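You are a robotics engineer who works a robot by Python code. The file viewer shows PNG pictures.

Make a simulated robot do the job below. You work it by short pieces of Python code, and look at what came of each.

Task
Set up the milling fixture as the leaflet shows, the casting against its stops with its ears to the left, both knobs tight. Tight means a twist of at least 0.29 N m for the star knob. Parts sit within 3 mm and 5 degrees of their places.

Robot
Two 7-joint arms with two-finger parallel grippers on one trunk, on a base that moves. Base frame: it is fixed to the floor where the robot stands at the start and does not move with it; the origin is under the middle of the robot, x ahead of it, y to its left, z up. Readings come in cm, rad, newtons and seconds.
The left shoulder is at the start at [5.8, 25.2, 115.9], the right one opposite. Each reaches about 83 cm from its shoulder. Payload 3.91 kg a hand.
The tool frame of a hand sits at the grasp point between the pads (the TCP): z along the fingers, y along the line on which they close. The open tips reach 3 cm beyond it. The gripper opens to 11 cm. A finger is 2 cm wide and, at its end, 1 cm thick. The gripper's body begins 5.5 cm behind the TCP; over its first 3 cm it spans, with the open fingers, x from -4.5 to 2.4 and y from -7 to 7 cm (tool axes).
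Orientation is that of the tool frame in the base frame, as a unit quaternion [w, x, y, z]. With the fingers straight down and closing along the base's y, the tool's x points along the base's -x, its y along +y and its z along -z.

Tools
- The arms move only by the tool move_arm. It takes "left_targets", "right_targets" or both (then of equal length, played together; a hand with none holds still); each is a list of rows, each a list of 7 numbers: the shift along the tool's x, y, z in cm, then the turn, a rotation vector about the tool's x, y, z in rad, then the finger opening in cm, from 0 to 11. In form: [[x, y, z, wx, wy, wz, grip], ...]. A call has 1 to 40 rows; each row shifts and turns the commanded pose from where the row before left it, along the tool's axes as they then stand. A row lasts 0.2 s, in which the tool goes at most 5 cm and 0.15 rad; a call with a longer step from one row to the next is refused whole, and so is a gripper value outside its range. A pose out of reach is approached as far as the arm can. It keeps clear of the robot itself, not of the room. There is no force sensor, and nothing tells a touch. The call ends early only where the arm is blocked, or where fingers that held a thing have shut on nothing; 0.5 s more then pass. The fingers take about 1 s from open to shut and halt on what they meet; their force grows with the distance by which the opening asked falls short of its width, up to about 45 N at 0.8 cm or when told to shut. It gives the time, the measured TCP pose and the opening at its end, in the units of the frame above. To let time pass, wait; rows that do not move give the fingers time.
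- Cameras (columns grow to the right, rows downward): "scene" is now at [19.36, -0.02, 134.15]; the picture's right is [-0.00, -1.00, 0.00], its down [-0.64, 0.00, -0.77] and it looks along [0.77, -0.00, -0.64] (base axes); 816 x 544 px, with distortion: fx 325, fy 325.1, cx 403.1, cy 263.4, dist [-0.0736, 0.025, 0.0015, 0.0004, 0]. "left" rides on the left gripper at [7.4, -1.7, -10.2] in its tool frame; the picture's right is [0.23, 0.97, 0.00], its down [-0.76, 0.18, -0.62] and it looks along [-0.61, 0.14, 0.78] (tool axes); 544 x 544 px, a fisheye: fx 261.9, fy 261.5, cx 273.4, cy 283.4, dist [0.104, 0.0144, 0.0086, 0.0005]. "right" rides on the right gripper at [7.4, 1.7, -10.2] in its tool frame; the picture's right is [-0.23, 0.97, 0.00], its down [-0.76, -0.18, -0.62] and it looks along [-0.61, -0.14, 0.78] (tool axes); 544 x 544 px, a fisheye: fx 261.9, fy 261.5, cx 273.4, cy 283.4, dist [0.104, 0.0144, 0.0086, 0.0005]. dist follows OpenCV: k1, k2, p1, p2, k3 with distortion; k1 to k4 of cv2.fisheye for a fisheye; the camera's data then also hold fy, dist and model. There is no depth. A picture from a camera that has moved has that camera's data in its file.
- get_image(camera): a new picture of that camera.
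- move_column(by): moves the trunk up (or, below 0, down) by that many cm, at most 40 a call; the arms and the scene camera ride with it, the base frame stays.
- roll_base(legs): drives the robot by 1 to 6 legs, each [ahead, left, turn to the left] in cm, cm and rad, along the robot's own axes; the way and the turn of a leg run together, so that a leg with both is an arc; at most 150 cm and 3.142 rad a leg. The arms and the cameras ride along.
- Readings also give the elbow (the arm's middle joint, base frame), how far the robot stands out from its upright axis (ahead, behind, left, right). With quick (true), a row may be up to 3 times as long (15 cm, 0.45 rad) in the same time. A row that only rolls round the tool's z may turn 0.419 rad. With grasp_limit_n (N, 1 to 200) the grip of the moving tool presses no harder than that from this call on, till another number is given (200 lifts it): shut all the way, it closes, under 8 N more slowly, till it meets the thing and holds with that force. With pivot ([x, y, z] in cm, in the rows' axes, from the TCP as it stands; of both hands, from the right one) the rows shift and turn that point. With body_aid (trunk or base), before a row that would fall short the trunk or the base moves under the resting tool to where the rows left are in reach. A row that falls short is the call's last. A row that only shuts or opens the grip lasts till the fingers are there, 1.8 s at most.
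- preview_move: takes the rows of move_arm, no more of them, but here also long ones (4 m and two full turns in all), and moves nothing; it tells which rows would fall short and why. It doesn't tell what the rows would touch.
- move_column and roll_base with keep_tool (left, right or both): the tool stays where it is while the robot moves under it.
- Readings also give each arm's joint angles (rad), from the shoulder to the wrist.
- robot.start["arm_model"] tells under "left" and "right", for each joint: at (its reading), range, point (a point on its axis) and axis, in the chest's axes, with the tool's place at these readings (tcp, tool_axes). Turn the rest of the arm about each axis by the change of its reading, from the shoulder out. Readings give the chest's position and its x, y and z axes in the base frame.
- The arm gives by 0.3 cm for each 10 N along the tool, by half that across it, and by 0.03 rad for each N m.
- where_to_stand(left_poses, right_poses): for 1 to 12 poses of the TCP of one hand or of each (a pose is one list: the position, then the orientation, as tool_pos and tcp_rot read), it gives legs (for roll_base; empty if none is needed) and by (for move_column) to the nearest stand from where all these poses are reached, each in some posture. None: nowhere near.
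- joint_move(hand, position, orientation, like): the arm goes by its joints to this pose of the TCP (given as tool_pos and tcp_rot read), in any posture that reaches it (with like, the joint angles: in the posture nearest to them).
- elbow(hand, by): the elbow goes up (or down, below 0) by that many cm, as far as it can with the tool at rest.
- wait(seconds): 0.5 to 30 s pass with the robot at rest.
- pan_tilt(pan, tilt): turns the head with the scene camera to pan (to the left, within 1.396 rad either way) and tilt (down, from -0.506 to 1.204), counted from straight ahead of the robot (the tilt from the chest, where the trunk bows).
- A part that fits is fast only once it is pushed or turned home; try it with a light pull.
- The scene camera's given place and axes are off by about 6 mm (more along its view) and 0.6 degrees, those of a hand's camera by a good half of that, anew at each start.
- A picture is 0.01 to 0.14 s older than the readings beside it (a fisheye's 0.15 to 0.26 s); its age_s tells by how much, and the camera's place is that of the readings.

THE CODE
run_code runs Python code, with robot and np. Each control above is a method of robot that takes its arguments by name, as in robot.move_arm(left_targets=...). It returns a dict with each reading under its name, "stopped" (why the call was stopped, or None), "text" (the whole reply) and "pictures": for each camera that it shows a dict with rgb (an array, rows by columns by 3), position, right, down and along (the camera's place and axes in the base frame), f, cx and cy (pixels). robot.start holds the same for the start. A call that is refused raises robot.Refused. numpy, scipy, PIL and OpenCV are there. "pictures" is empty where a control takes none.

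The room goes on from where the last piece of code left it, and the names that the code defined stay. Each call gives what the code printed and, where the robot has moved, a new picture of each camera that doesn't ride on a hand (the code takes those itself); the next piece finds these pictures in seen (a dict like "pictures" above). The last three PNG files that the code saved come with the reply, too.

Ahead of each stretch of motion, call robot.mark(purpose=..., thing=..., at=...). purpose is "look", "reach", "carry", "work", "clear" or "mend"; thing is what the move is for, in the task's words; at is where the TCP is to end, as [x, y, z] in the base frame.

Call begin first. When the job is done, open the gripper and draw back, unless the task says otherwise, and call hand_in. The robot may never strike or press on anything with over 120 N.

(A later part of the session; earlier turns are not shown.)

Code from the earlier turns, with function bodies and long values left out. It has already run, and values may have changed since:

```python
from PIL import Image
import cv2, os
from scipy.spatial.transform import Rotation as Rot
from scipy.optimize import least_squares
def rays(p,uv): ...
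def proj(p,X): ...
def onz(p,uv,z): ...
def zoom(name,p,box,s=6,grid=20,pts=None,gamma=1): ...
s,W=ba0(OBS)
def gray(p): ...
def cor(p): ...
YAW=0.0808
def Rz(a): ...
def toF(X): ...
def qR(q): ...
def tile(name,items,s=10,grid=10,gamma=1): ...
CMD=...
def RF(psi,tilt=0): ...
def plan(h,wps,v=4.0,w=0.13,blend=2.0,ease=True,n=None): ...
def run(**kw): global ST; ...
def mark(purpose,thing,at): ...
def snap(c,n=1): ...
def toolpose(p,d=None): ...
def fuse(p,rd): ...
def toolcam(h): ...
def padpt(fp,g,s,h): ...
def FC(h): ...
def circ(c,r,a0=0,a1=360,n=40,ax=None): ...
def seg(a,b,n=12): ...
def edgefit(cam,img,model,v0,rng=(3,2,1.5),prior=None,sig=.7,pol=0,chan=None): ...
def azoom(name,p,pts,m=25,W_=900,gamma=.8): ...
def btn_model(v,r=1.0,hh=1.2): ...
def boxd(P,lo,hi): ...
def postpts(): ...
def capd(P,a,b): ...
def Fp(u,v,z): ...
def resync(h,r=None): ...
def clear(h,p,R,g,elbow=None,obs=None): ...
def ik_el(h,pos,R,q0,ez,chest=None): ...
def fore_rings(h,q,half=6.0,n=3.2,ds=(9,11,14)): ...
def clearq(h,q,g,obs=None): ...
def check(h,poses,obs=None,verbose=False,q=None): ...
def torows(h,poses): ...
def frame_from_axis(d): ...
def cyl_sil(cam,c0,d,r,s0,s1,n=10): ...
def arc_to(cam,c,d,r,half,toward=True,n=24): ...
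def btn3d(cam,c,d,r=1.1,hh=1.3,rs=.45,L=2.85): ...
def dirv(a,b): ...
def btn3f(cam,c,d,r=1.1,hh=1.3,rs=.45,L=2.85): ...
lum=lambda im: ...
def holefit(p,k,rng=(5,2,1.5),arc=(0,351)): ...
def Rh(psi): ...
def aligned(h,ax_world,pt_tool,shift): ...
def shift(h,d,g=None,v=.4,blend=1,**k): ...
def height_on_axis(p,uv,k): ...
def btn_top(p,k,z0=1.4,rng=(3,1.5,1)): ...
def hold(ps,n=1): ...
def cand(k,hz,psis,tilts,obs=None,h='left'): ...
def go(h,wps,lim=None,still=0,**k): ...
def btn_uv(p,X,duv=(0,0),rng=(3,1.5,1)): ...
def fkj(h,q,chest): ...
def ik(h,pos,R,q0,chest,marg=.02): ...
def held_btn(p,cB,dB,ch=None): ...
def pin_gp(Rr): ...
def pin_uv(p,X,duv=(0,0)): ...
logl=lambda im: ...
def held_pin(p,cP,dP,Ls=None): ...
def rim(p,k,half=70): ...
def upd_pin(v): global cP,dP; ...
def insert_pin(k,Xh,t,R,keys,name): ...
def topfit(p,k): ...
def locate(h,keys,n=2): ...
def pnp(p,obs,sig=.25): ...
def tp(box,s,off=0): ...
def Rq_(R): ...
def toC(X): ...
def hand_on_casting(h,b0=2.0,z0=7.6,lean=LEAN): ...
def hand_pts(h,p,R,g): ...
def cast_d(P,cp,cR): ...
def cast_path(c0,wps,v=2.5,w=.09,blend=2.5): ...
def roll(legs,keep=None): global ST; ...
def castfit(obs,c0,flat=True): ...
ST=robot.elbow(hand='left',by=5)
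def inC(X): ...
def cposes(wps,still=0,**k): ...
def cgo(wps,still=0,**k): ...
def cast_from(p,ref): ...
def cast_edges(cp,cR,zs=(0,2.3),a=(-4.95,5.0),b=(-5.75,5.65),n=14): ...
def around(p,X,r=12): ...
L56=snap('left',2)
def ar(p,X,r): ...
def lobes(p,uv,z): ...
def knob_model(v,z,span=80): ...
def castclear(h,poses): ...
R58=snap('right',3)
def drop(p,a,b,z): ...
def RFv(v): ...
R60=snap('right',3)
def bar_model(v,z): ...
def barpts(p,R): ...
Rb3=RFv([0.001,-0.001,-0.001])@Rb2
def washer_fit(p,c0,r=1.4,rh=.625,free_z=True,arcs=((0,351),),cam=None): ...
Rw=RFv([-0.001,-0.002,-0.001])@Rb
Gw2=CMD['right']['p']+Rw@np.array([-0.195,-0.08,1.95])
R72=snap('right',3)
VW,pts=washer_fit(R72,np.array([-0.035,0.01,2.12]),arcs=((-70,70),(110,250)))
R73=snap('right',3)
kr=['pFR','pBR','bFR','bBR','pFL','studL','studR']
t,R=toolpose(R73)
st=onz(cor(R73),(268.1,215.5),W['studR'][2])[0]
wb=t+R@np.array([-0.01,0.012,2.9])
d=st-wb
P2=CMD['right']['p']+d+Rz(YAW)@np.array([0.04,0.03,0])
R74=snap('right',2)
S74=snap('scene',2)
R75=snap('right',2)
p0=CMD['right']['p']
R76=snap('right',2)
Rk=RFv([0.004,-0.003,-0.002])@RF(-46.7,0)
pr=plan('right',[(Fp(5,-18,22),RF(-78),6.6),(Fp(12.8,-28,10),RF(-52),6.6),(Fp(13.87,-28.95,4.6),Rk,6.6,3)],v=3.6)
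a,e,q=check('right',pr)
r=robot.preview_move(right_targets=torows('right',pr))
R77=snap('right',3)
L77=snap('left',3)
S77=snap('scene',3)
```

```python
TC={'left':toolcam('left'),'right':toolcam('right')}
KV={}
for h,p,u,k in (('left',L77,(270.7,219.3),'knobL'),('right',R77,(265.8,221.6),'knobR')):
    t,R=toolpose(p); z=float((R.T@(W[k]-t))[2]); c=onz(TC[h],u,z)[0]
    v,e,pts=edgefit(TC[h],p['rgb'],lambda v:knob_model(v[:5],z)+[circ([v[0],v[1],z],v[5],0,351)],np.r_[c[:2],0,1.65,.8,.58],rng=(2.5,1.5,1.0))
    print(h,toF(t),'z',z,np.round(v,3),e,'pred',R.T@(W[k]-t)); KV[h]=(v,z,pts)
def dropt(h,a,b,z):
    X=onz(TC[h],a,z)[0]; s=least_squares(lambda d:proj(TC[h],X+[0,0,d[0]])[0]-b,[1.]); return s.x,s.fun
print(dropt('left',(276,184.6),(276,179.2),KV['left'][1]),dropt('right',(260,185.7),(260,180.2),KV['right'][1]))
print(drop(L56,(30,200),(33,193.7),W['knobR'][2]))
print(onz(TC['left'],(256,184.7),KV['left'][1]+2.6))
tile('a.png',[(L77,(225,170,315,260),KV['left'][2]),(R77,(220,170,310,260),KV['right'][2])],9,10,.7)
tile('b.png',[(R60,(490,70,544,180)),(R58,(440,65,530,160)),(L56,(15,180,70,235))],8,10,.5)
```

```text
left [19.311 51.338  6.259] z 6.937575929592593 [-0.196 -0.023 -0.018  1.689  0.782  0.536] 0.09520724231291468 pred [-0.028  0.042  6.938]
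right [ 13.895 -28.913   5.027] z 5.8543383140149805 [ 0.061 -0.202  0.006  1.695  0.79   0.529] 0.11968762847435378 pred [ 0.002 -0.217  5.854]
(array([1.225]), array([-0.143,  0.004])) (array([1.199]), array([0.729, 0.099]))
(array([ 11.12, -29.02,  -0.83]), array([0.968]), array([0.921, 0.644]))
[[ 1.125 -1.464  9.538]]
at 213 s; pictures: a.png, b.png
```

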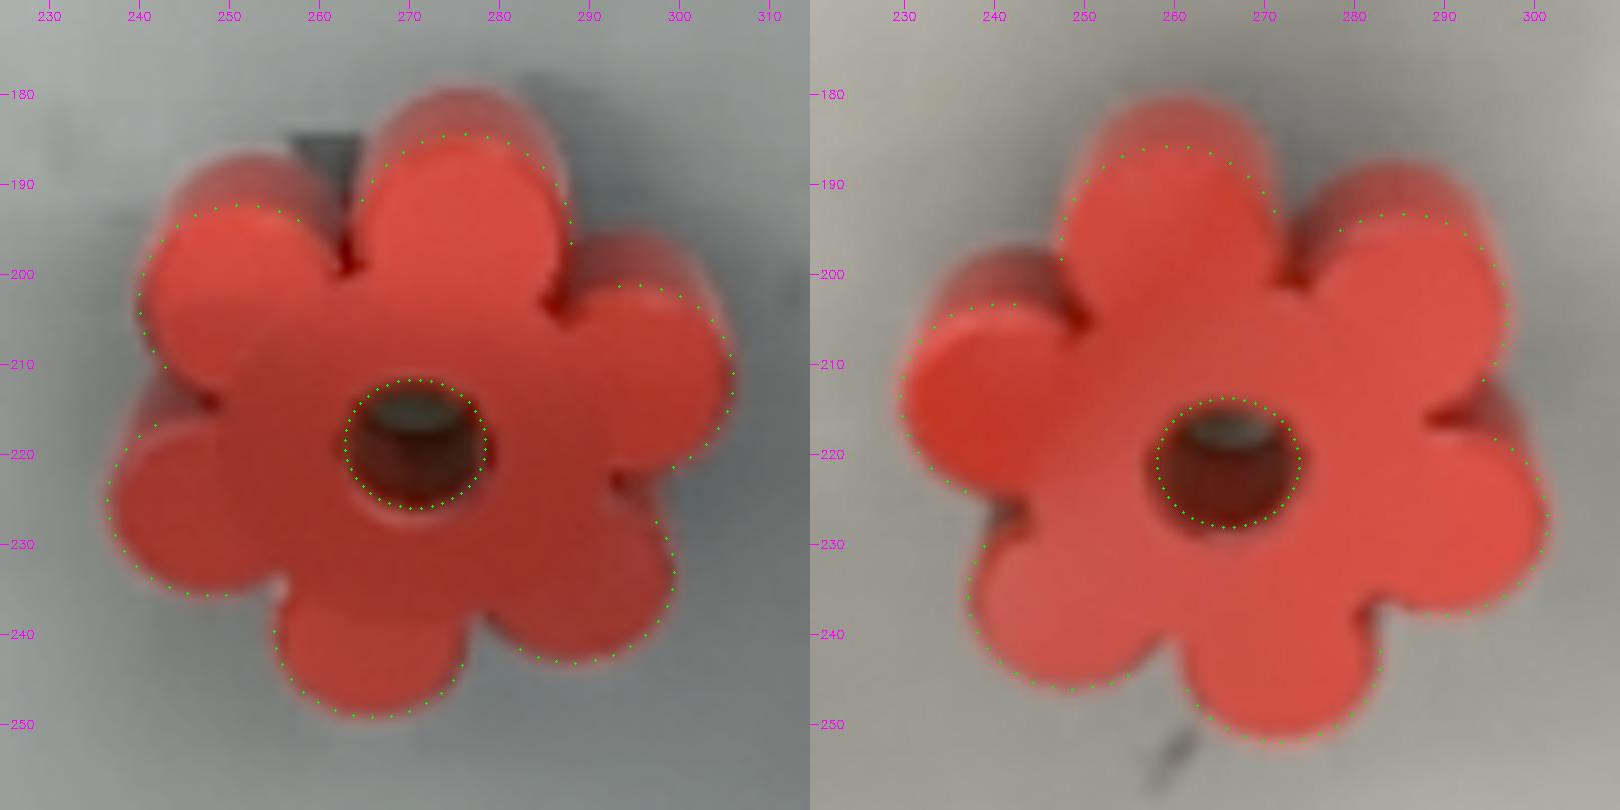

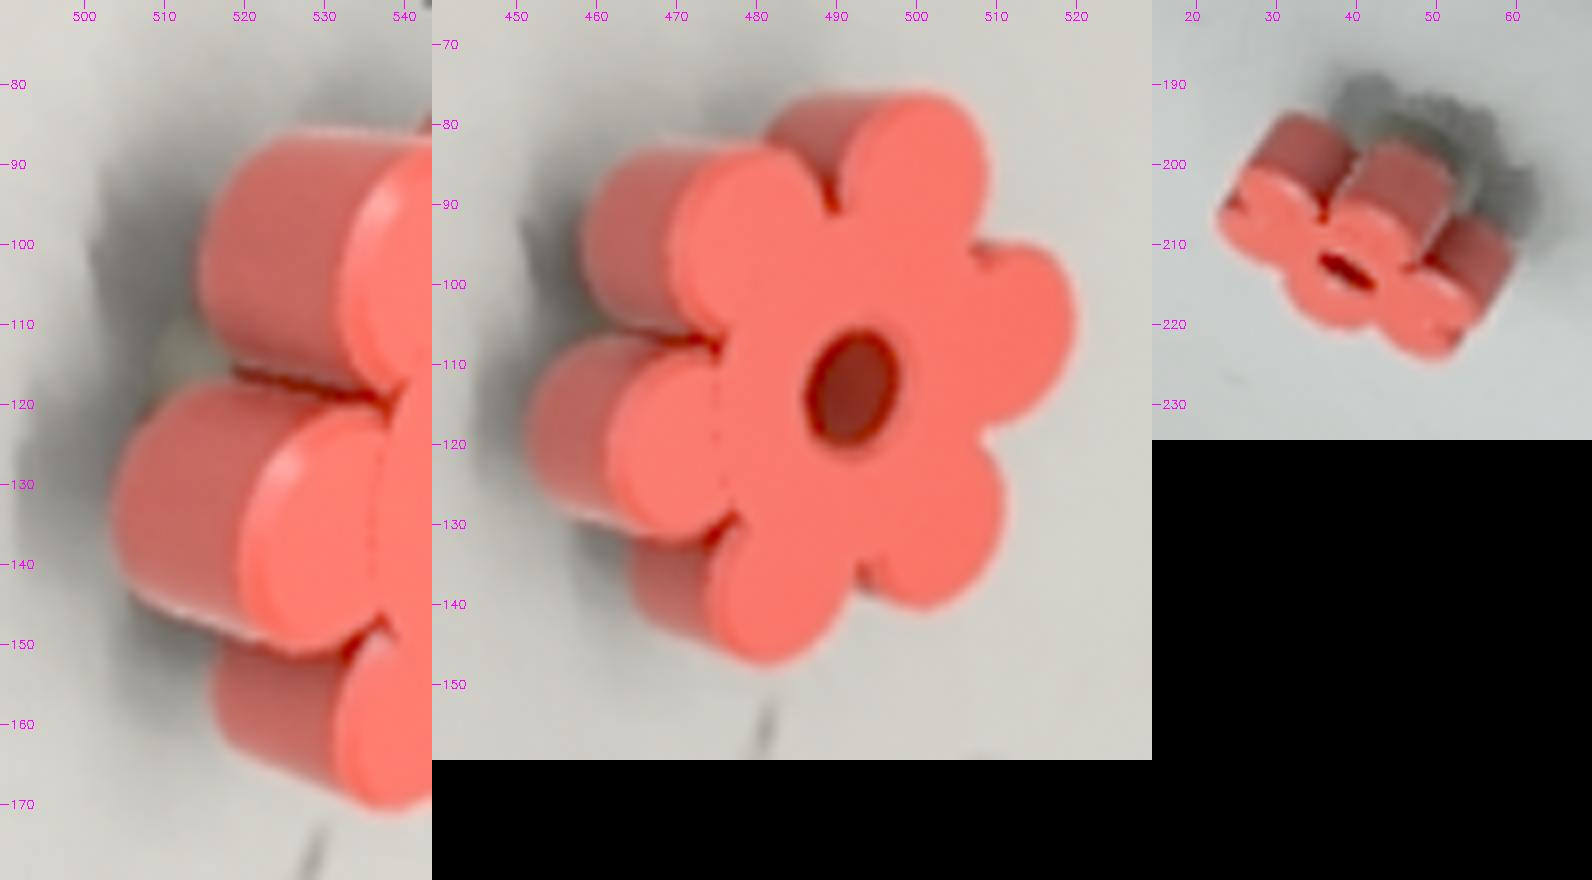

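```python
def Rzt(a): return Rot.from_rotvec([0,0,a]).as_matrix()
GK={'left':(CMD['left']['p']+CMD['left']['R']@np.array([-0.14,0.095,5.9]),RFv([-0.002,-0.001,0])@CMD['left']['R']@Rzt(-0.018)),
    'right':(CMD['right']['p']+CMD['right']['R']@np.array([0.11,-0.2,4.69]),CMD['right']['R']@Rzt(0.006))}
for h,p in (('left',L77),('right',R77)): print(h,np.round(toolpose(p)[1][:,2]@Rz(YAW),4),np.round(qR(ST[h+'_tcp_rot'])[:,2]@Rz(YAW),4),np.round(CMD[h]['R'][:,2]@Rz(YAW),4))
print([k for k in ST if k!='pictures'])
```

```text
left [-0.002 -0.002 -1.   ] [-0.003 -0.004 -1.   ] [ 0.  0. -1.]
right [ 0.004 -0.005 -1.   ] [ 0.006 -0.005 -1.   ] [ 0.003  0.004 -1.   ]
['stopped', 'text', 'time_s', 'left_tool_pos', 'left_tcp_rot', 'left_finger_gap', 'left_joint angles', 'left_elbow', 'right_tool_pos', 'right_tcp_rot', 'right_finger_gap', 'right_joint angles', 'right_elbow', "right joints allow a turn about the tool's z of", 'trunk travel left (down, up)', 'robot x, y, heading', 'stands out', 'chest position', 'chest axes', 'head pan, tilt']
at 213 s; pictures: none, as the robot has not moved
```

```python
GK={'left':(GK['left'][0],RFv([0.003,-0.003,0])@CMD['left']['R']@Rzt(-0.018)),
    'right':(GK['right'][0],RFv([0.004,0.004,0])@CMD['right']['R']@Rzt(0.006))}
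mark('reach','star knob',GK['right'][0])
run(**{h:plan(h,[(GK[h][0],GK[h][1],5.9)],n=6)+[(*GK[h],5.9)]+[(*GK[h],0)]*2 for h in GK},grasp_limit_n=22)
L78=snap('left',3); R78=snap('right',3)
def knobfit(p,z=1.12,c=None,ph=0.,rng=(3,2,1.2),vb=True):
    h=p['cam']; c=FC(h)[:2] if c is None else c
    def m(v):
        k=knob_model([v[0],v[1],v[2],1.7,.785],v[3],75); o=[k[0],k[3],k[1][:6],k[5][-6:],k[2][-6:],k[4][:6]]
        return o+[circ([v[0],v[1],v[3]],v[4],0,351)]
    v,e,pts=edgefit(TC[h],p['rgb'],m,np.r_[c,ph,z,.535],rng=rng)
    if vb: print(h,np.round(v,3),round(e,2))
    return v,pts
for p in (L78,R78): fuse(p,ST); p['k'],p['pts']=knobfit(p)
tile('a.png',[(p,(190,185,350,325),p['pts']) for p in (L78,R78)],5,10,.8)
```

```text
left t 215.7 F [19.47 51.47  0.43] err [-0.03  0.01  0.33] [ 0.001  0.003 -0.006] gap 4.47 q [2.023, 0.866, -1.899, 0.965, 1.759, -1.328, -0.094] stop None
right t 215.7 F [ 13.68 -28.91   0.24] err [0.02 0.08 0.33] [-0.008  0.003 -0.001] gap 4.44 q [2.1, 0.855, -1.941, 1.616, -1.51, 1.281, -1.574] stop None
  >> ["left joints allow a turn about the tool's z of: [2.793, -3.142]", "right joints allow a turn about the tool's z of: [4.538, -1.396]"]
left [-0.081 -0.105  0.001  1.132  0.543] 0.13
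right [-0.069  0.006 -0.003  1.056  0.513] 0.21
at 216 s; pictures: scene, a.png
```

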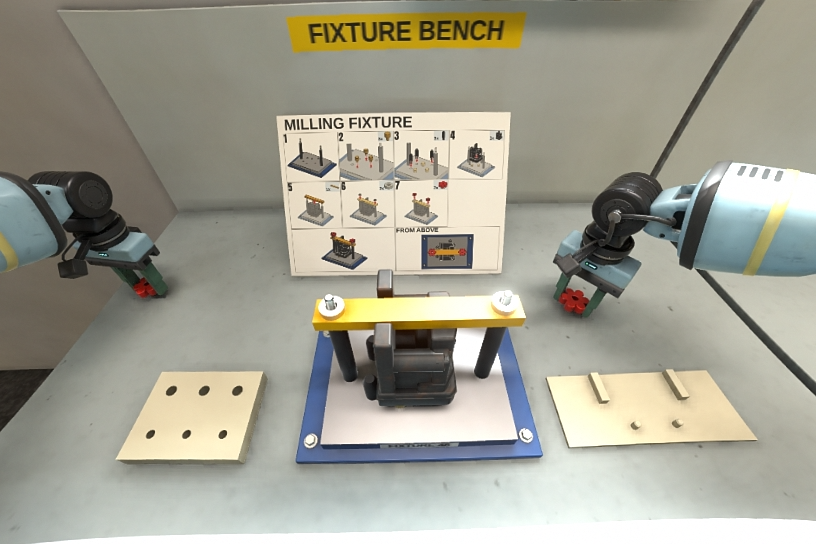

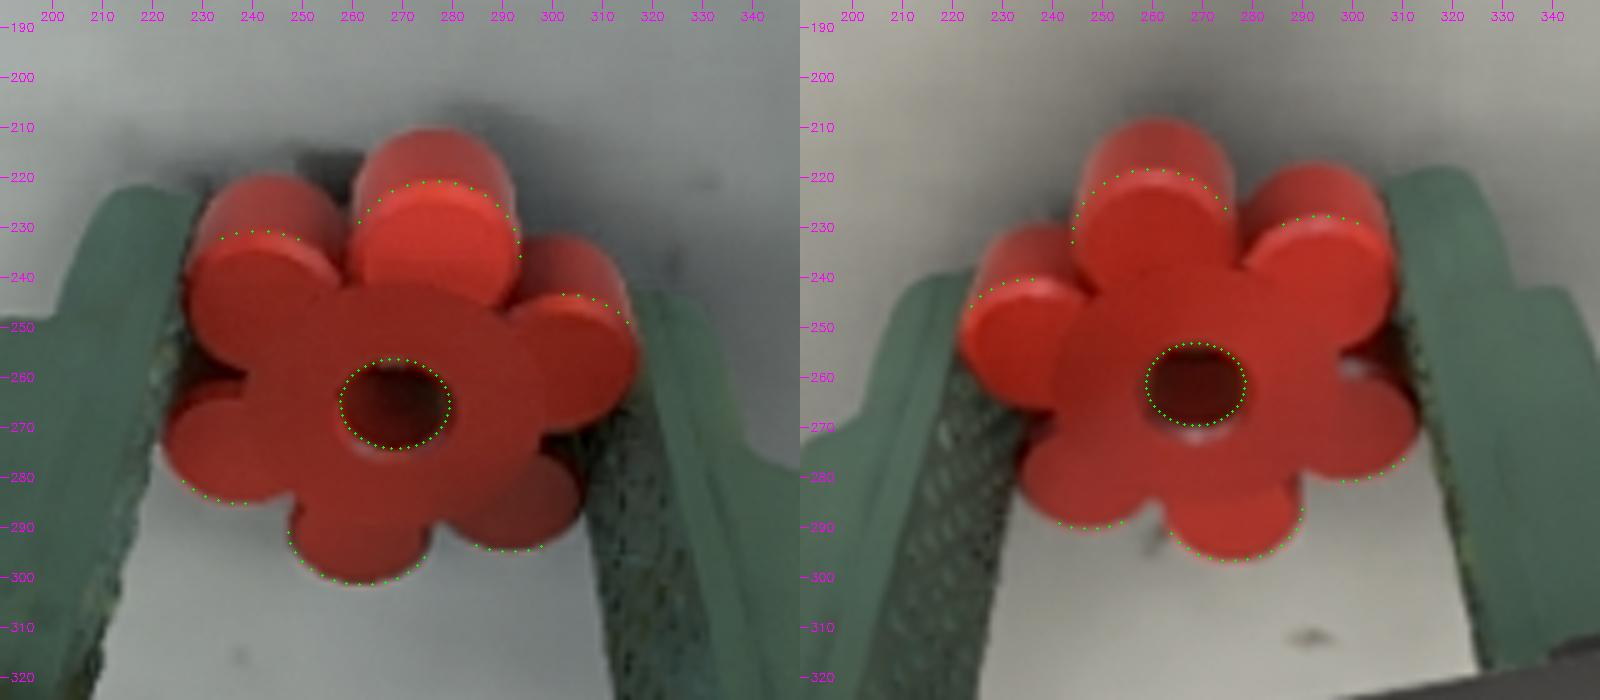

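```python
STUD={'left':W['studL'].copy(),'right':W['studR'].copy()}
CORR={'left':RFv([0.002,-0.002,0]),'right':RFv([0.005,-0.003,0])}
PS0={'left':70,'right':45}
def RK(h,psi): return CORR[h]@RF(psi)
HV={h:STUD[h]-1.55*RF(PS0[h])[:,0]+[0,0,6.6] for h in STUD}
pl=plan('left',[(CMD['left']['p']+[0,0,4],None,0,1.8),(Fp(12,35,22),RF(25),0),(Fp(3,15,26),RF(62),0),(HV['left'],RK('left',PS0['left']),0,2.2)],v=4)
pr=plan('right',[(CMD['right']['p']+[0,0,4],None,0,1.8),(Fp(8,-21,22.5),RF(5),0),(Fp(2.5,-11,25.5),RF(38),0),(HV['right'],RK('right',PS0['right']),0,2.2)],v=3.3,n=len(pl))
Q={}
for h,ps in (('left',pl),('right',pr)):
    Q[h]=check(h,ps)[2]; print(castclear(h,ps))
ex={h:[(STUD[h]+[0,0,3.5],RK(h,PS0[h]),0)]+[(STUD[h]+[0,0,3.5],RK(h,PS0[h]-20*i),0) for i in range(1,17)] for h in STUD}
for h in ex: check(h,ex[h],q=Q[h])
r=robot.preview_move(left_targets=torows('left',pl+ex['left']),right_targets=torows('right',pr+ex['right'])); print(r['text'])
```

```text
19 rows; min clear {'body': 11.9, 'bump': 13.8, 'fing': 3.6, 'cam': 15.7, 'brk': 16.9, 'disc': 14.5, 'wrist': 19.7, 'fore': 21.2} ikerr 0.0 q [ 2.64  0.49 -1.8   1.91  2.13 -1.49  2.55] elbow [ 50.  33. 134.]
[42.3 42.4 42.2 40.8 38.1 35.3 32.6 30.2 28.2 26.1 23.7 21.3 18.5 15.5 12.9 10.8  9.   7.9  7.5]
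19 rows; min clear {'body': 11.7, 'bump': 13.8, 'fing': 3.6, 'cam': 8.7, 'brk': 11.5, 'disc': 14.5, 'wrist': 17.5, 'fore': 19.0} ikerr 0.0 q [ 2.44  0.54 -1.57  1.92 -1.14  1.65 -2.53] elbow [ 59. -45. 129.]
[15.3 15.3 15.2 15.  14.4 14.5 15.2 16.4 16.7 16.8 16.5 15.5 13.8 12.2 11.  10.   9.1  8.3  8. ]
17 rows; min clear {'body': 8.8, 'bump': 10.4, 'fing': 0.5, 'cam': 13.4, 'brk': 13.9, 'disc': 11.4, 'wrist': 16.6, 'fore': 15.3} ikerr 0.0 q [ 2.09  0.44 -1.24  1.95  1.79 -1.88 -2.81] elbow [ 57.  32. 120.]
17 rows; min clear {'body': 8.8, 'bump': 10.4, 'fing': 0.5, 'cam': 13.4, 'brk': 13.9, 'disc': 11.4, 'wrist': 16.6, 'fore': 17.3} ikerr 0.0 q [ 2.95  0.41 -2.24  2.02 -0.81  1.14  2.79] elbow [ 52. -42. 141.]
every row is in reach
at 216 s; pictures: scene
```

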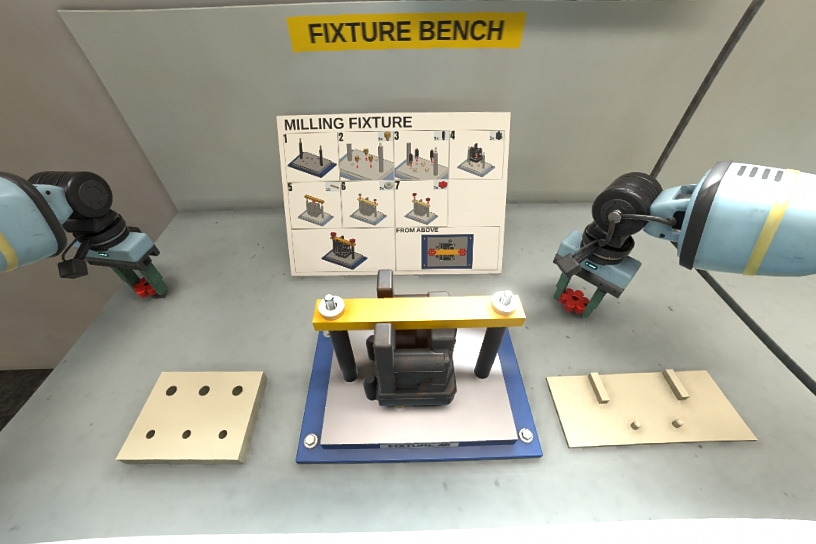

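```python
PS0={'left':73,'right':49}
HV={h:STUD[h]-1.55*RF(PS0[h])[:,0]+[0,0,6.6] for h in STUD}
pl=plan('left',[(CMD['left']['p']+[0,0,4],None,0,1.8),(Fp(12,35,22),RF(25),0),(Fp(3,15,26),RF(64),0),(HV['left'],RK('left',PS0['left']),0,2.2)],v=4)
pr=plan('right',[(CMD['right']['p']+[0,0,4],None,0,1.8),(Fp(8,-21,22.5),RF(5),0),(Fp(2.5,-11,25.5),RF(41),0),(HV['right'],RK('right',PS0['right']),0,2.2)],v=3.3,n=len(pl))
mark('carry','star knob',pr[-1][0]); run(left=hold(pl,2),right=hold(pr,2))
L79=snap('left',3); R79=snap('right',3); S79=snap('scene',3)
for p in (L79,R79): fuse(p,ST); p['k'],p['pts']=knobfit(p)
tile('a.png',[(p,(225,160,315,250),proj(cor(p),circ(STUD[p['cam']],.42))) for p in (L79,R79)],9,10,.8)
Image.fromarray(np.hstack([L79['rgb'],R79['rgb']])).resize((1632,816),Image.LANCZOS).save('c.png')
KK={}
for p in (L79,R79):
    KK[p['cam']]=[k for k in ['pFL','pFR','pBL','pBR','bFL','bFR','bBL','bBR'] if (lambda u:10<u[0]<534 and 10<u[1]<330)(proj(cor(p),W[k])[0])]
    print([(k,np.round(proj(cor(p),W[k])[0],1)) for k in KK[p['cam']]])
tile('b.png',[around(p,W[k],7) for p in (L79,R79) for k in KK[p['cam']]],10,5,.8)
```

```text
left t 220.0 F [ 0.51 10.76 24.64] err [ 0.04 -0.19  0.27] [0.005 0.002 0.003] gap 4.47 q [2.672, 0.483, -1.831, 1.913, 2.154, -1.466, 2.585] stop None
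right t 220.0 F [ 1.07 -8.34 24.62] err [ 0.07 -0.05  0.26] [-0.007  0.002  0.   ] gap 4.45 q [2.428, 0.532, -1.55, 1.913, -1.138, 1.672, -2.585] stop None
  >> ["left joints allow a turn about the tool's z of: [5.76, -0.524]", "right joints allow a turn about the tool's z of: [5.76, -0.524]"]
left [-0.076 -0.113 -0.002  1.107  0.524] 0.17
right [-0.011  0.015 -0.001  0.94   0.521] 0.12
[('pFL', array([348.7, 169.6])), ('pBL', array([204.2, 178.2])), ('bFL', array([353.1, 188.4])), ('bBL', array([202.8, 197.7]))]
[('pFL', array([427.3, 195.6])), ('pFR', array([293.8,  70.4])), ('pBL', array([340.8, 278.3])), ('pBR', array([210.4, 195. ])), ('bFL', array([438.6, 197.1])), ('bFR', array([276.3,  44.6])), ('bBL', array([346. , 284.6])), ('bBR', array([188.4, 186. ]))]
at 220 s; pictures: scene, a.png, c.png, b.png
```

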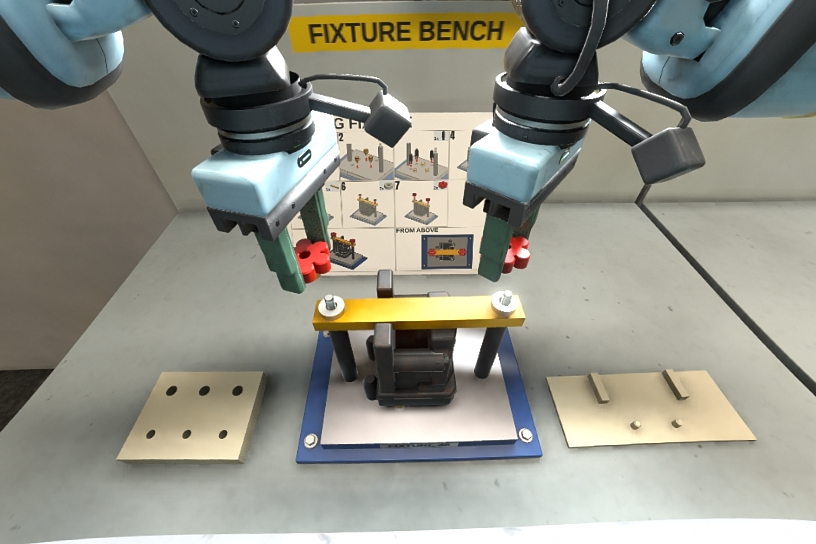

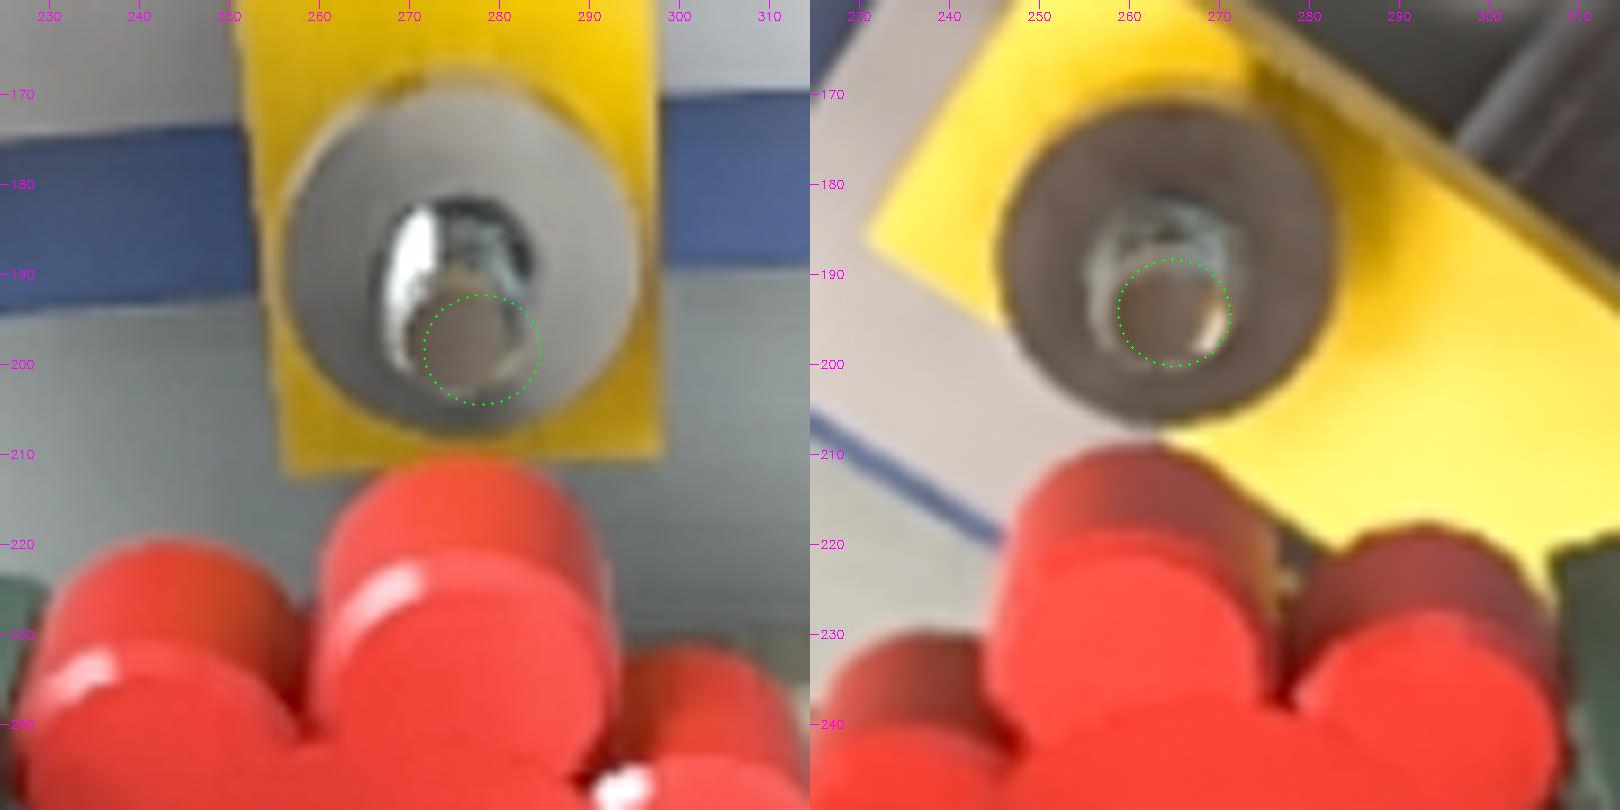

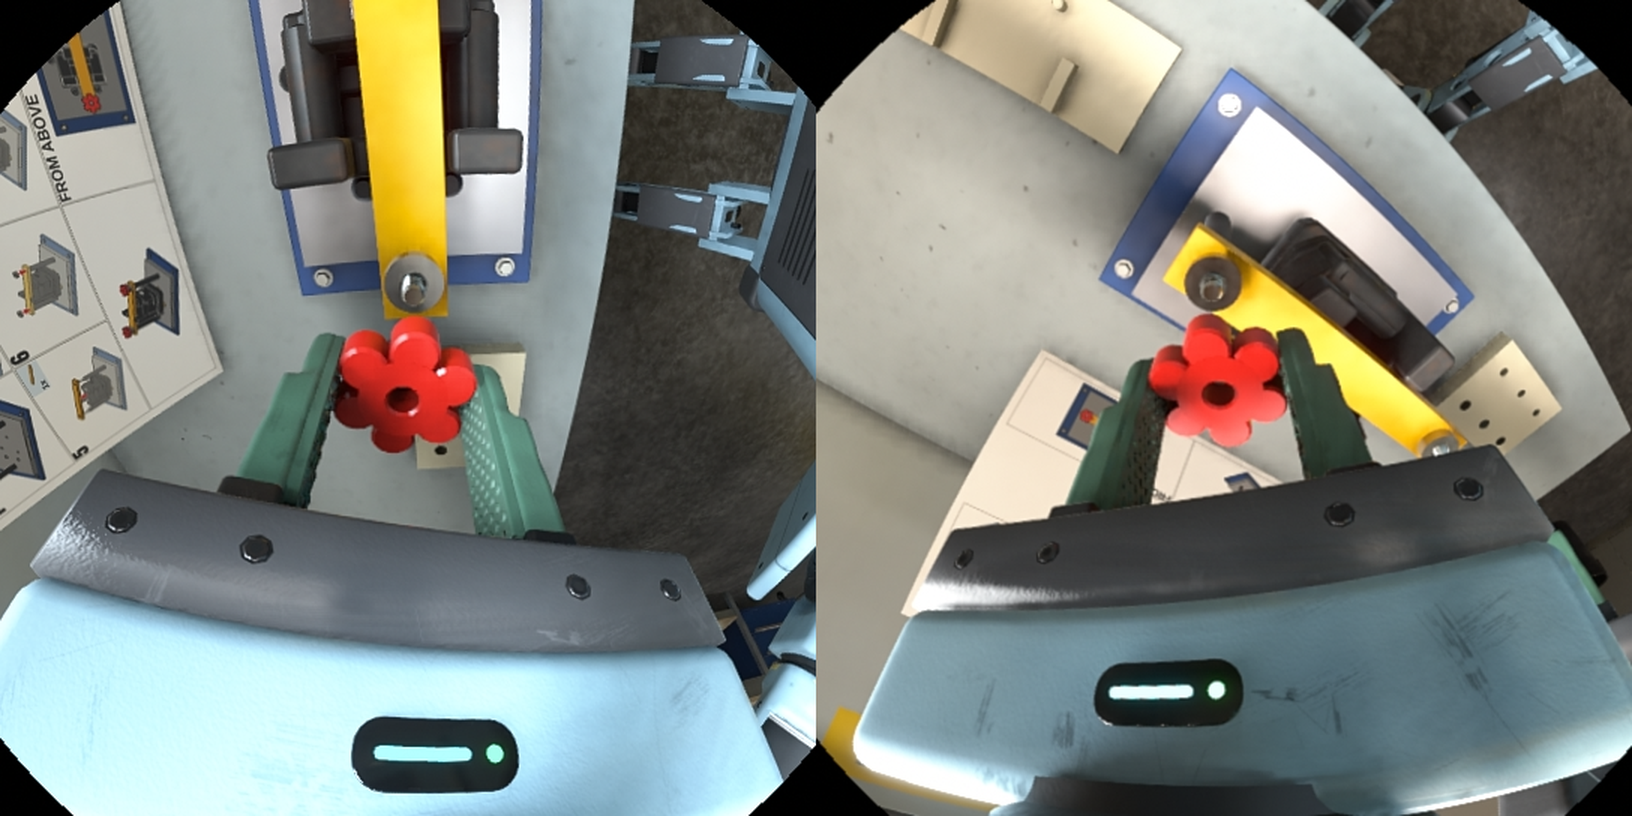

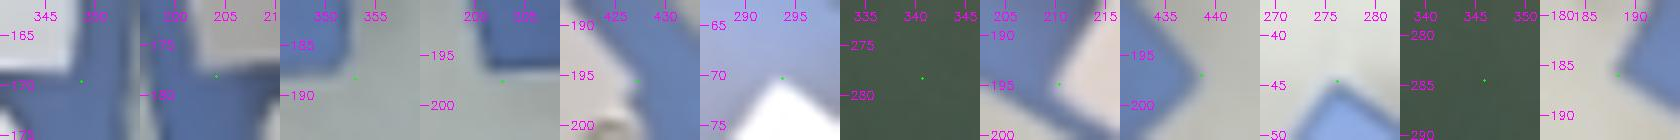

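```python
SU={'left':(275.15,196.9),'right':(263.5,194.4)}
pnp(L79,[('pFL',(347.4,168.4)),('pBL',(202.6,177.3)),('bFL',(352,187.5)),('bBL',(201,196.7)),('studL',SU['left'])],.3)
pnp(R79,[('pFL',(427,195.8)),('pFR',(293.5,71)),('pBR',(209.5,195.3)),('bFL',(438.3,197.3)),('bFR',(276,45)),('bBR',(188,186.2)),('studR',SU['right'])],.3)
KB={'left':np.array([-0.08,-0.11,1.12+2.6]),'right':np.array([-0.055,0.01,1.03+2.6])}
PT={}
for p in (L79,R79):
    h=p['cam']; t,R=toolpose(p); print(h,toF(t),'act-cmd',(t-CMD[h]['p'])@Rz(YAW),'axis',R[:,2]@Rz(YAW))
    st=onz(cor(p),SU[h],STUD[h][2])[0]; d=st-(t+R@KB[h]); print(' stud in tool',R.T@(st-t),'d',d@Rz(YAW))
    PT[h]=CMD[h]['p']+d; print(' PT',toF(PT[h]))
    c=R.T@(st-[0,0,1.5]-t)
    v,e,pts=edgefit(TC[h],p['rgb'],lambda v:[circ(v,1.4,40,320)],c,rng=(2.5,1.5,1)); print(' washer',v,c,e)
    X=t+R@(KB[h]-[0,0,2.6]); print(' scene pred of bore top',proj(cor(S79),X)[0])
    p['X']=X
tile('a.png',[ar(S79,p['X'],30) for p in (L79,R79)],12,5)
```

```text
pnp [-0.165  0.092 -0.03   0.001  0.001  0.   ] [-0.   0.1 -0.1 -0.  -0.2 -0.   0.3  0.1  0.2 -0. ]
pnp [-0.056  0.071  0.001 -0.001  0.     0.001] [-0.1  0.1 -0.3 -0.3  0.4 -0.1 -0.   0.1 -0.2 -0.  -0.1  0.   0.3  0.1]
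left [ 0.359 10.888 24.517] act-cmd [-0.114 -0.065  0.155] axis [-0.     0.006 -1.   ]
 stud in tool [ 1.49  -0.112  6.746] d [-0.456 -1.483 -3.035]
 PT [ 0.016  9.47  21.326]
 washer [ 1.471 -0.06   8.324] [ 1.499 -0.115  8.246] 0.09646443604867748
 scene pred of bore top [303.015 255.357]
right [ 1.001 -8.266 24.635] act-cmd [0.003 0.02  0.281] axis [-0.    -0.002 -1.   ]
 stud in tool [ 1.571 -0.019  6.883] d [-1.045 -1.252 -3.251]
 PT [-0.046 -9.539 21.104]
 washer [ 1.404 -0.056  8.518] [ 1.568 -0.018  8.383] 0.03676661113215875
 scene pred of bore top [504.892 245.63 ]
at 220 s; pictures: a.png
```

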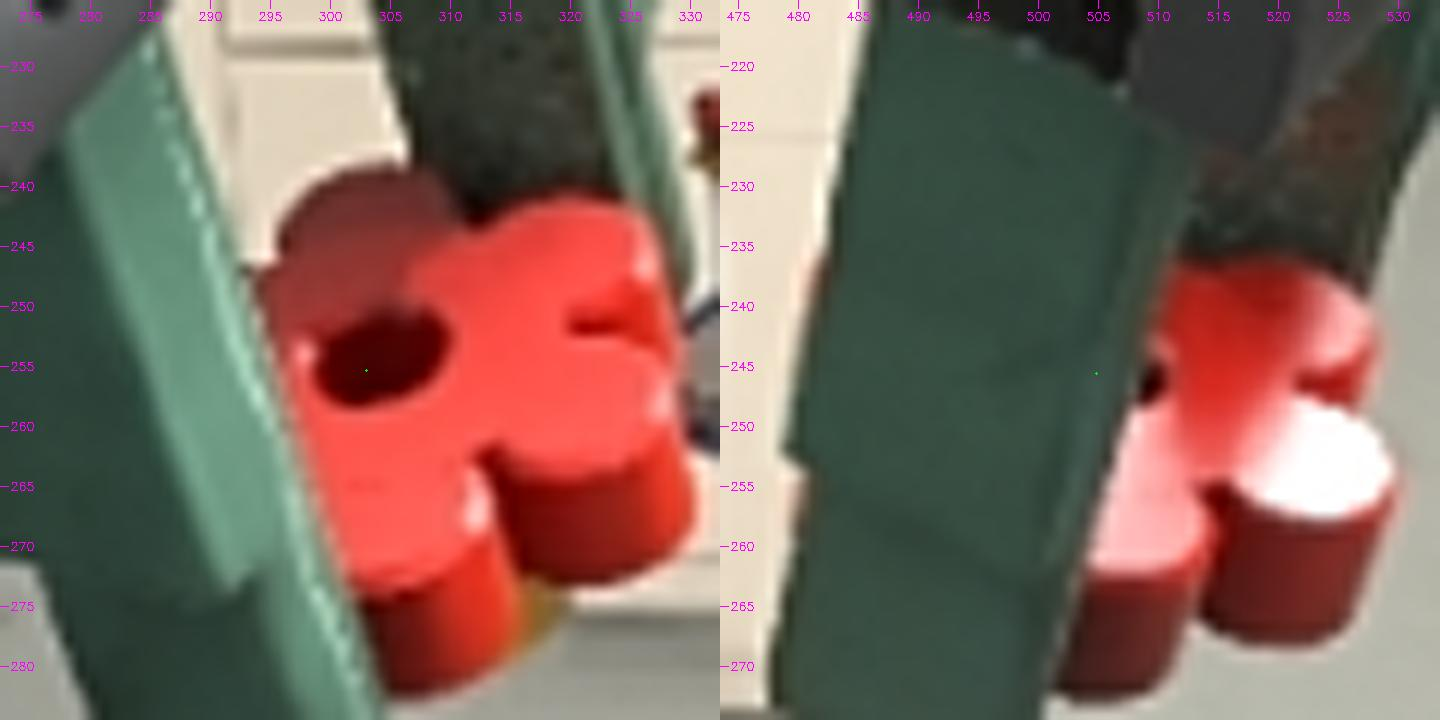

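```python
CORR['left']=RFv([-0.004,0,0])@CORR['left']; CORR['right']=RFv([0.002,0,0])@CORR['right']
PT['left']=PT['left']+Rz(YAW)@np.array([0,0.035,0])
mark('carry','star knob',PT['right']-[0,0,.3])
run(**{h:hold(plan(h,[(PT[h]+[0,0,1.1],RK(h,PS0[h]),0,1.0),(PT[h]+[0,0,-.3],None,0,.4)],blend=1.2,n=8),2) for h in PT})
L80=snap('left',3); R80=snap('right',3); S80=snap('scene',3)
for p in (L80,R80): fuse(p,ST); p['k'],p['pts']=knobfit(p)
Image.fromarray(np.hstack([L80['rgb'],R80['rgb']])).resize((1632,816),Image.LANCZOS).save('c.png')
KK={'left':['pFL','pBL','bFL','bBL'],'right':['pFL','pFR','pBR','bFL','bFR','bBR']}
for p in (L80,R80): print([(k,np.round(proj(cor(p),W[k])[0],1)) for k in KK[p['cam']]])
tile('b.png',[around(p,W[k],7) for p in (L80,R80) for k in KK[p['cam']]],10,5,.8)
zoom('a.png',S80,(280,230,560,350),6,10)
```

```text
left t 222.1 F [-0.09  9.45 21.42] err [-0.1  -0.06  0.39] [ 0.     0.001 -0.002] gap 4.47 q [2.639, 0.45, -1.864, 1.958, 2.112, -1.381, 2.635] stop None
right t 222.1 F [-0.05 -9.52 21.01] err [-0.    0.02  0.2 ] [-0.009  0.002 -0.002] gap 4.45 q [2.395, 0.59, -1.592, 2.021, -1.189, 1.609, -2.553] stop None
  >> ["left joints allow a turn about the tool's z of: [5.76, -0.524]", "right joints allow a turn about the tool's z of: [5.76, -0.524]"]
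left [-0.076 -0.112 -0.001  1.109  0.52 ] 0.19
right [-0.046  0.007 -0.005  0.992  0.513] 0.19
[('pFL', array([349.9, 188.5])), ('pBL', array([196.6, 197.8])), ('bFL', array([354.3, 206.8])), ('bBL', array([196.1, 216.6]))]
[('pFL', array([439.2, 215.9])), ('pFR', array([299.7,  83. ])), ('pBR', array([209.5, 215.9])), ('bFL', array([450.1, 216. ])), ('bFR', array([280.3,  53.9])), ('bBR', array([186.1, 205.3]))]
at 222 s; pictures: scene, c.png, b.png, a.png
```

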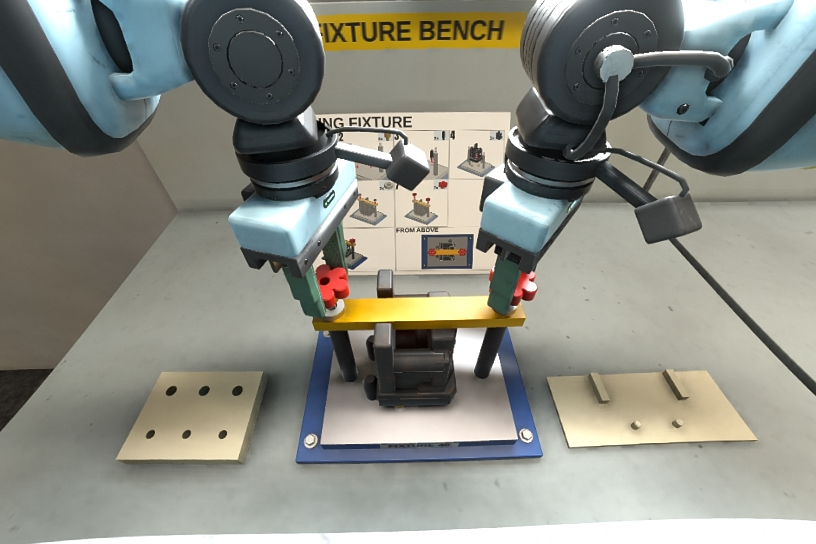

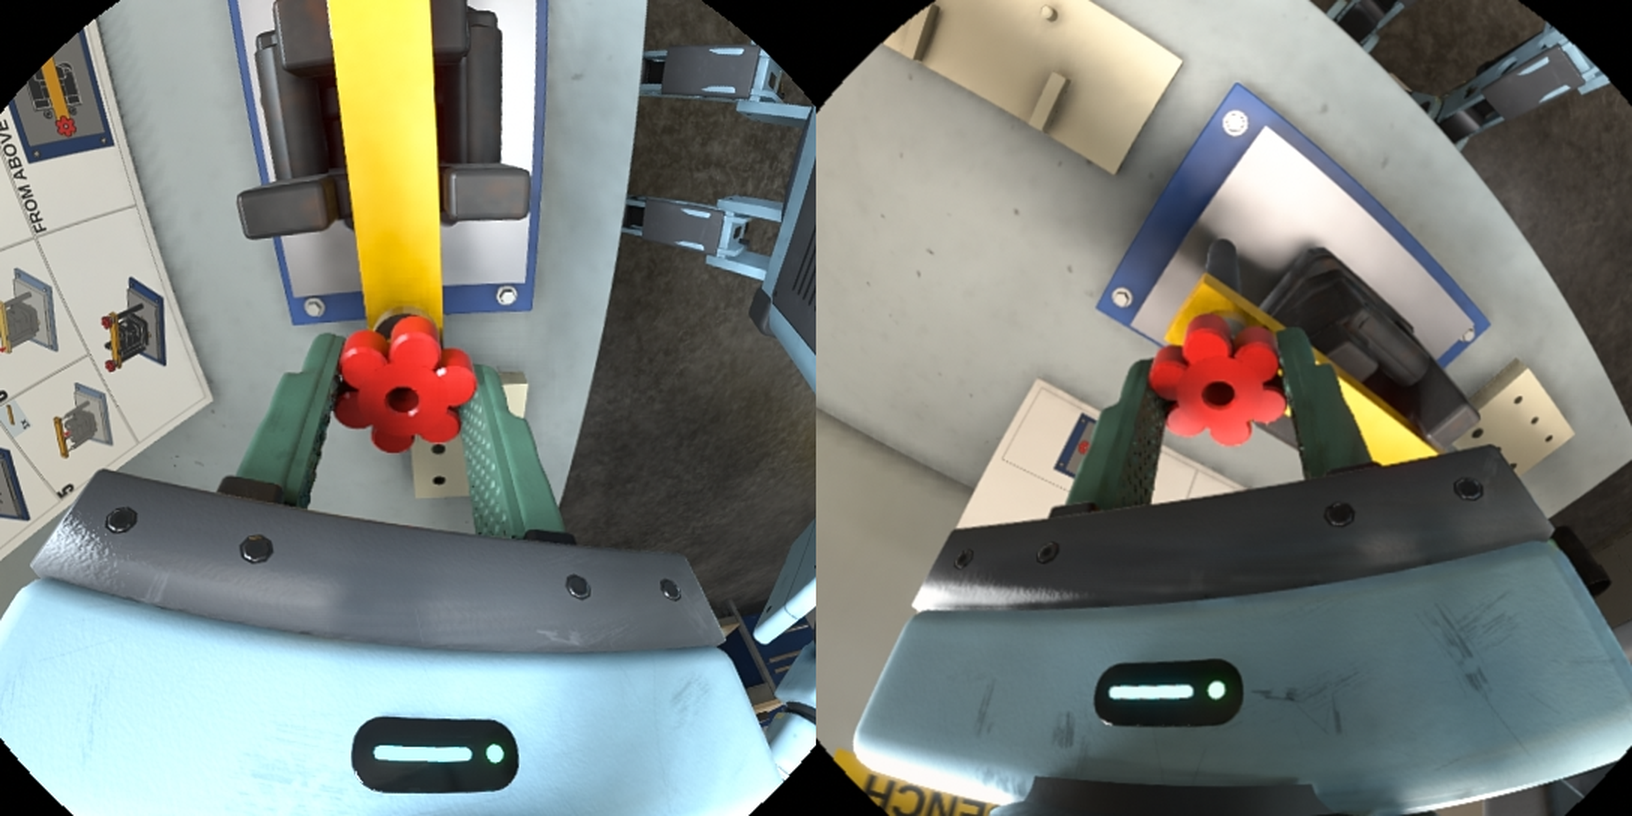

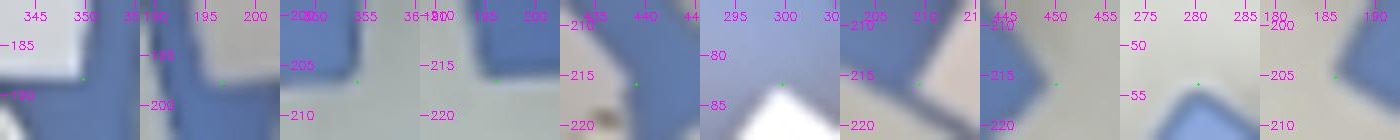

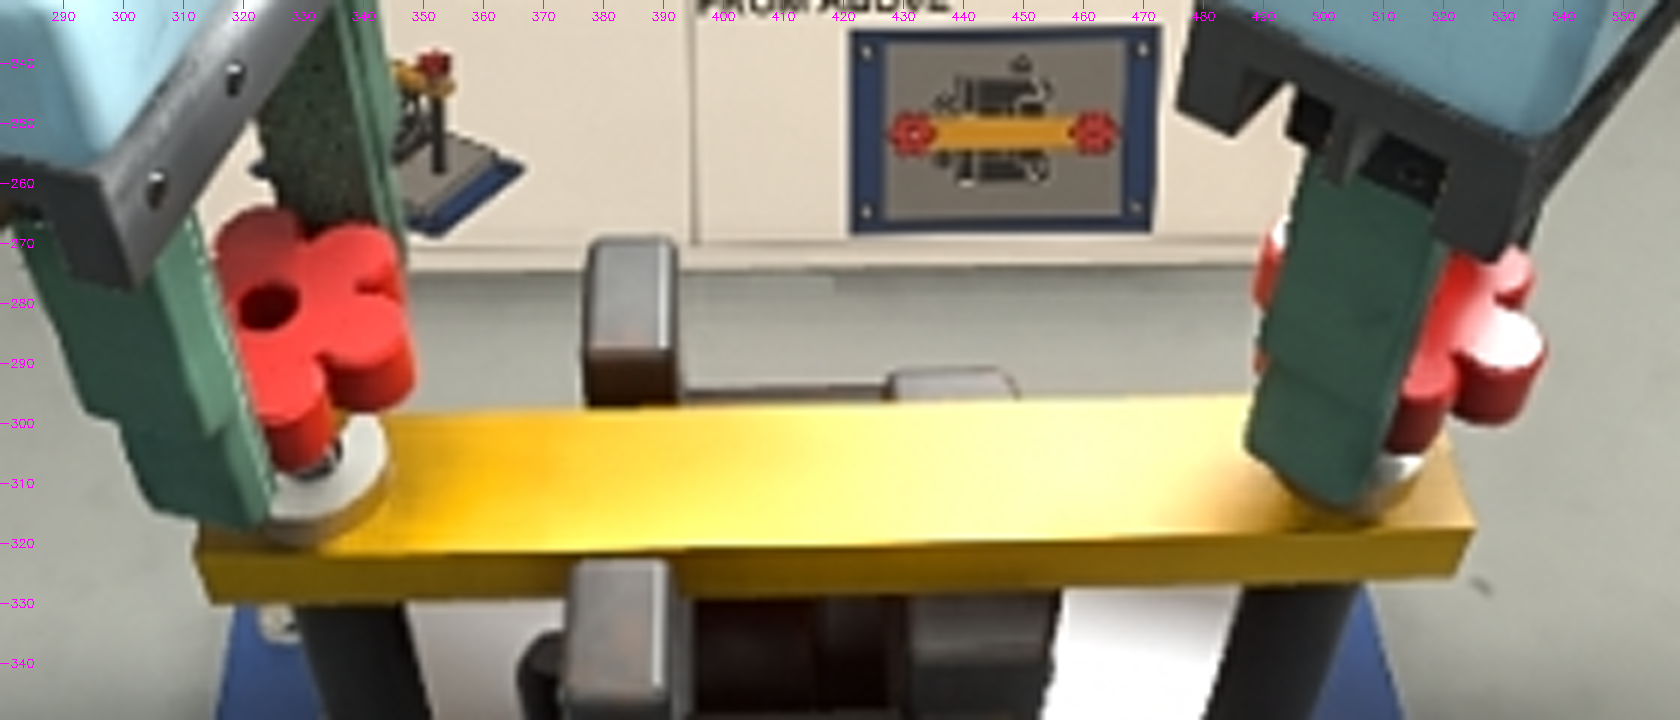

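```python
pnp(L80,[('pFL',(349.4,188.3)),('pBL',(195,198.2)),('bFL',(354,206.7)),('bBL',(194.3,216.7))],.3)
pnp(R80,[('pFL',(438.7,215.8)),('pFR',(299.3,83.2)),('pBR',(209,215.7)),('bFL',(449.5,216)),('bFR',(279.8,54.1)),('bBR',(186,205))],.3)
for p in (L80,R80):
    h=p['cam']; t,R=toolpose(p); print(h,toF(t),'act-cmd',(t-CMD[h]['p'])@Rz(YAW),'axis',R[:,2]@Rz(YAW),'hub bottom',toF(t+R@KB[h]))
def onu(cc,uv,u):
    d=rays(cc,uv)[0]@Rz(YAW); o=toF(cc['position']); return o+d*(u-o[0])/d[0]
print(onu(cor(S80),(324.2,280.6),0.05), onu(cor(S77),(328.5,296.8),0.05), S80['position'],S77['position'])
print(cv2.phaseCorrelate(gray(S77)[400:470,290:550].astype(np.float32),gray(S80)[400:470,290:550].astype(np.float32)))
# calibrate the bar's top rectangle from earlier, well located pictures
def bar_edges(b,n=40):
    u0,v0,a,z,hw,hl=b; c=Fp(u0,v0,z); d=Rz(YAW+a)[:,1]; w=Rz(YAW+a)[:,0]
    return [seg(c+s*w*hw-d*(hl-.2),c+s*w*hw+d*(hl-.2),n*2) for s in (1,-1)]+[seg(c+s*d*hl-w*(hw-.2),c+s*d*hl+w*(hw-.2),12) for s in (1,-1)]
BAR=np.array([0,0,0,15.45,1.6,11.5])
tile('a.png',[(p,(200,100,380,260),proj(cor(p),np.vstack(bar_edges(BAR)))) for p in (L79,R79)],5,20)
tile('b.png',[(p,(200,100,380,260),proj(cor(p),np.vstack(bar_edges(BAR)))) for p in (L80,R80)],5,20)
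```

```text
pnp [-0.091  0.057 -0.166  0.     0.001  0.   ] [-0.2  0.1  0.2 -0.3 -0.3  0.   0.5  0.1]
pnp [-0.033  0.025  0.054  0.     0.     0.001] [-0.1  0.  -0.  -0.1  0.2  0.1  0.1 -0.1  0.1 -0.  -0.2  0.1]
left [-0.114  9.487 21.198] act-cmd [-0.13  -0.017  0.171] axis [-0.001 -0.002 -1.   ] hub bottom [ 0.011  9.523 17.477]
right [-0.041 -9.492 21.066] act-cmd [0.006 0.046 0.262] axis [ 0.001 -0.004 -1.   ] hub bottom [-0.009 -9.458 17.436]
[ 0.05   9.42  20.265] [ 0.05   9.444 17.729] [ 42.17  -6.33 133.53] [ 42.13  -6.34 133.58]
((0.051360483531908585, 0.3885080139225039), 0.8590910190417442)
at 222 s; pictures: a.png, b.png
```

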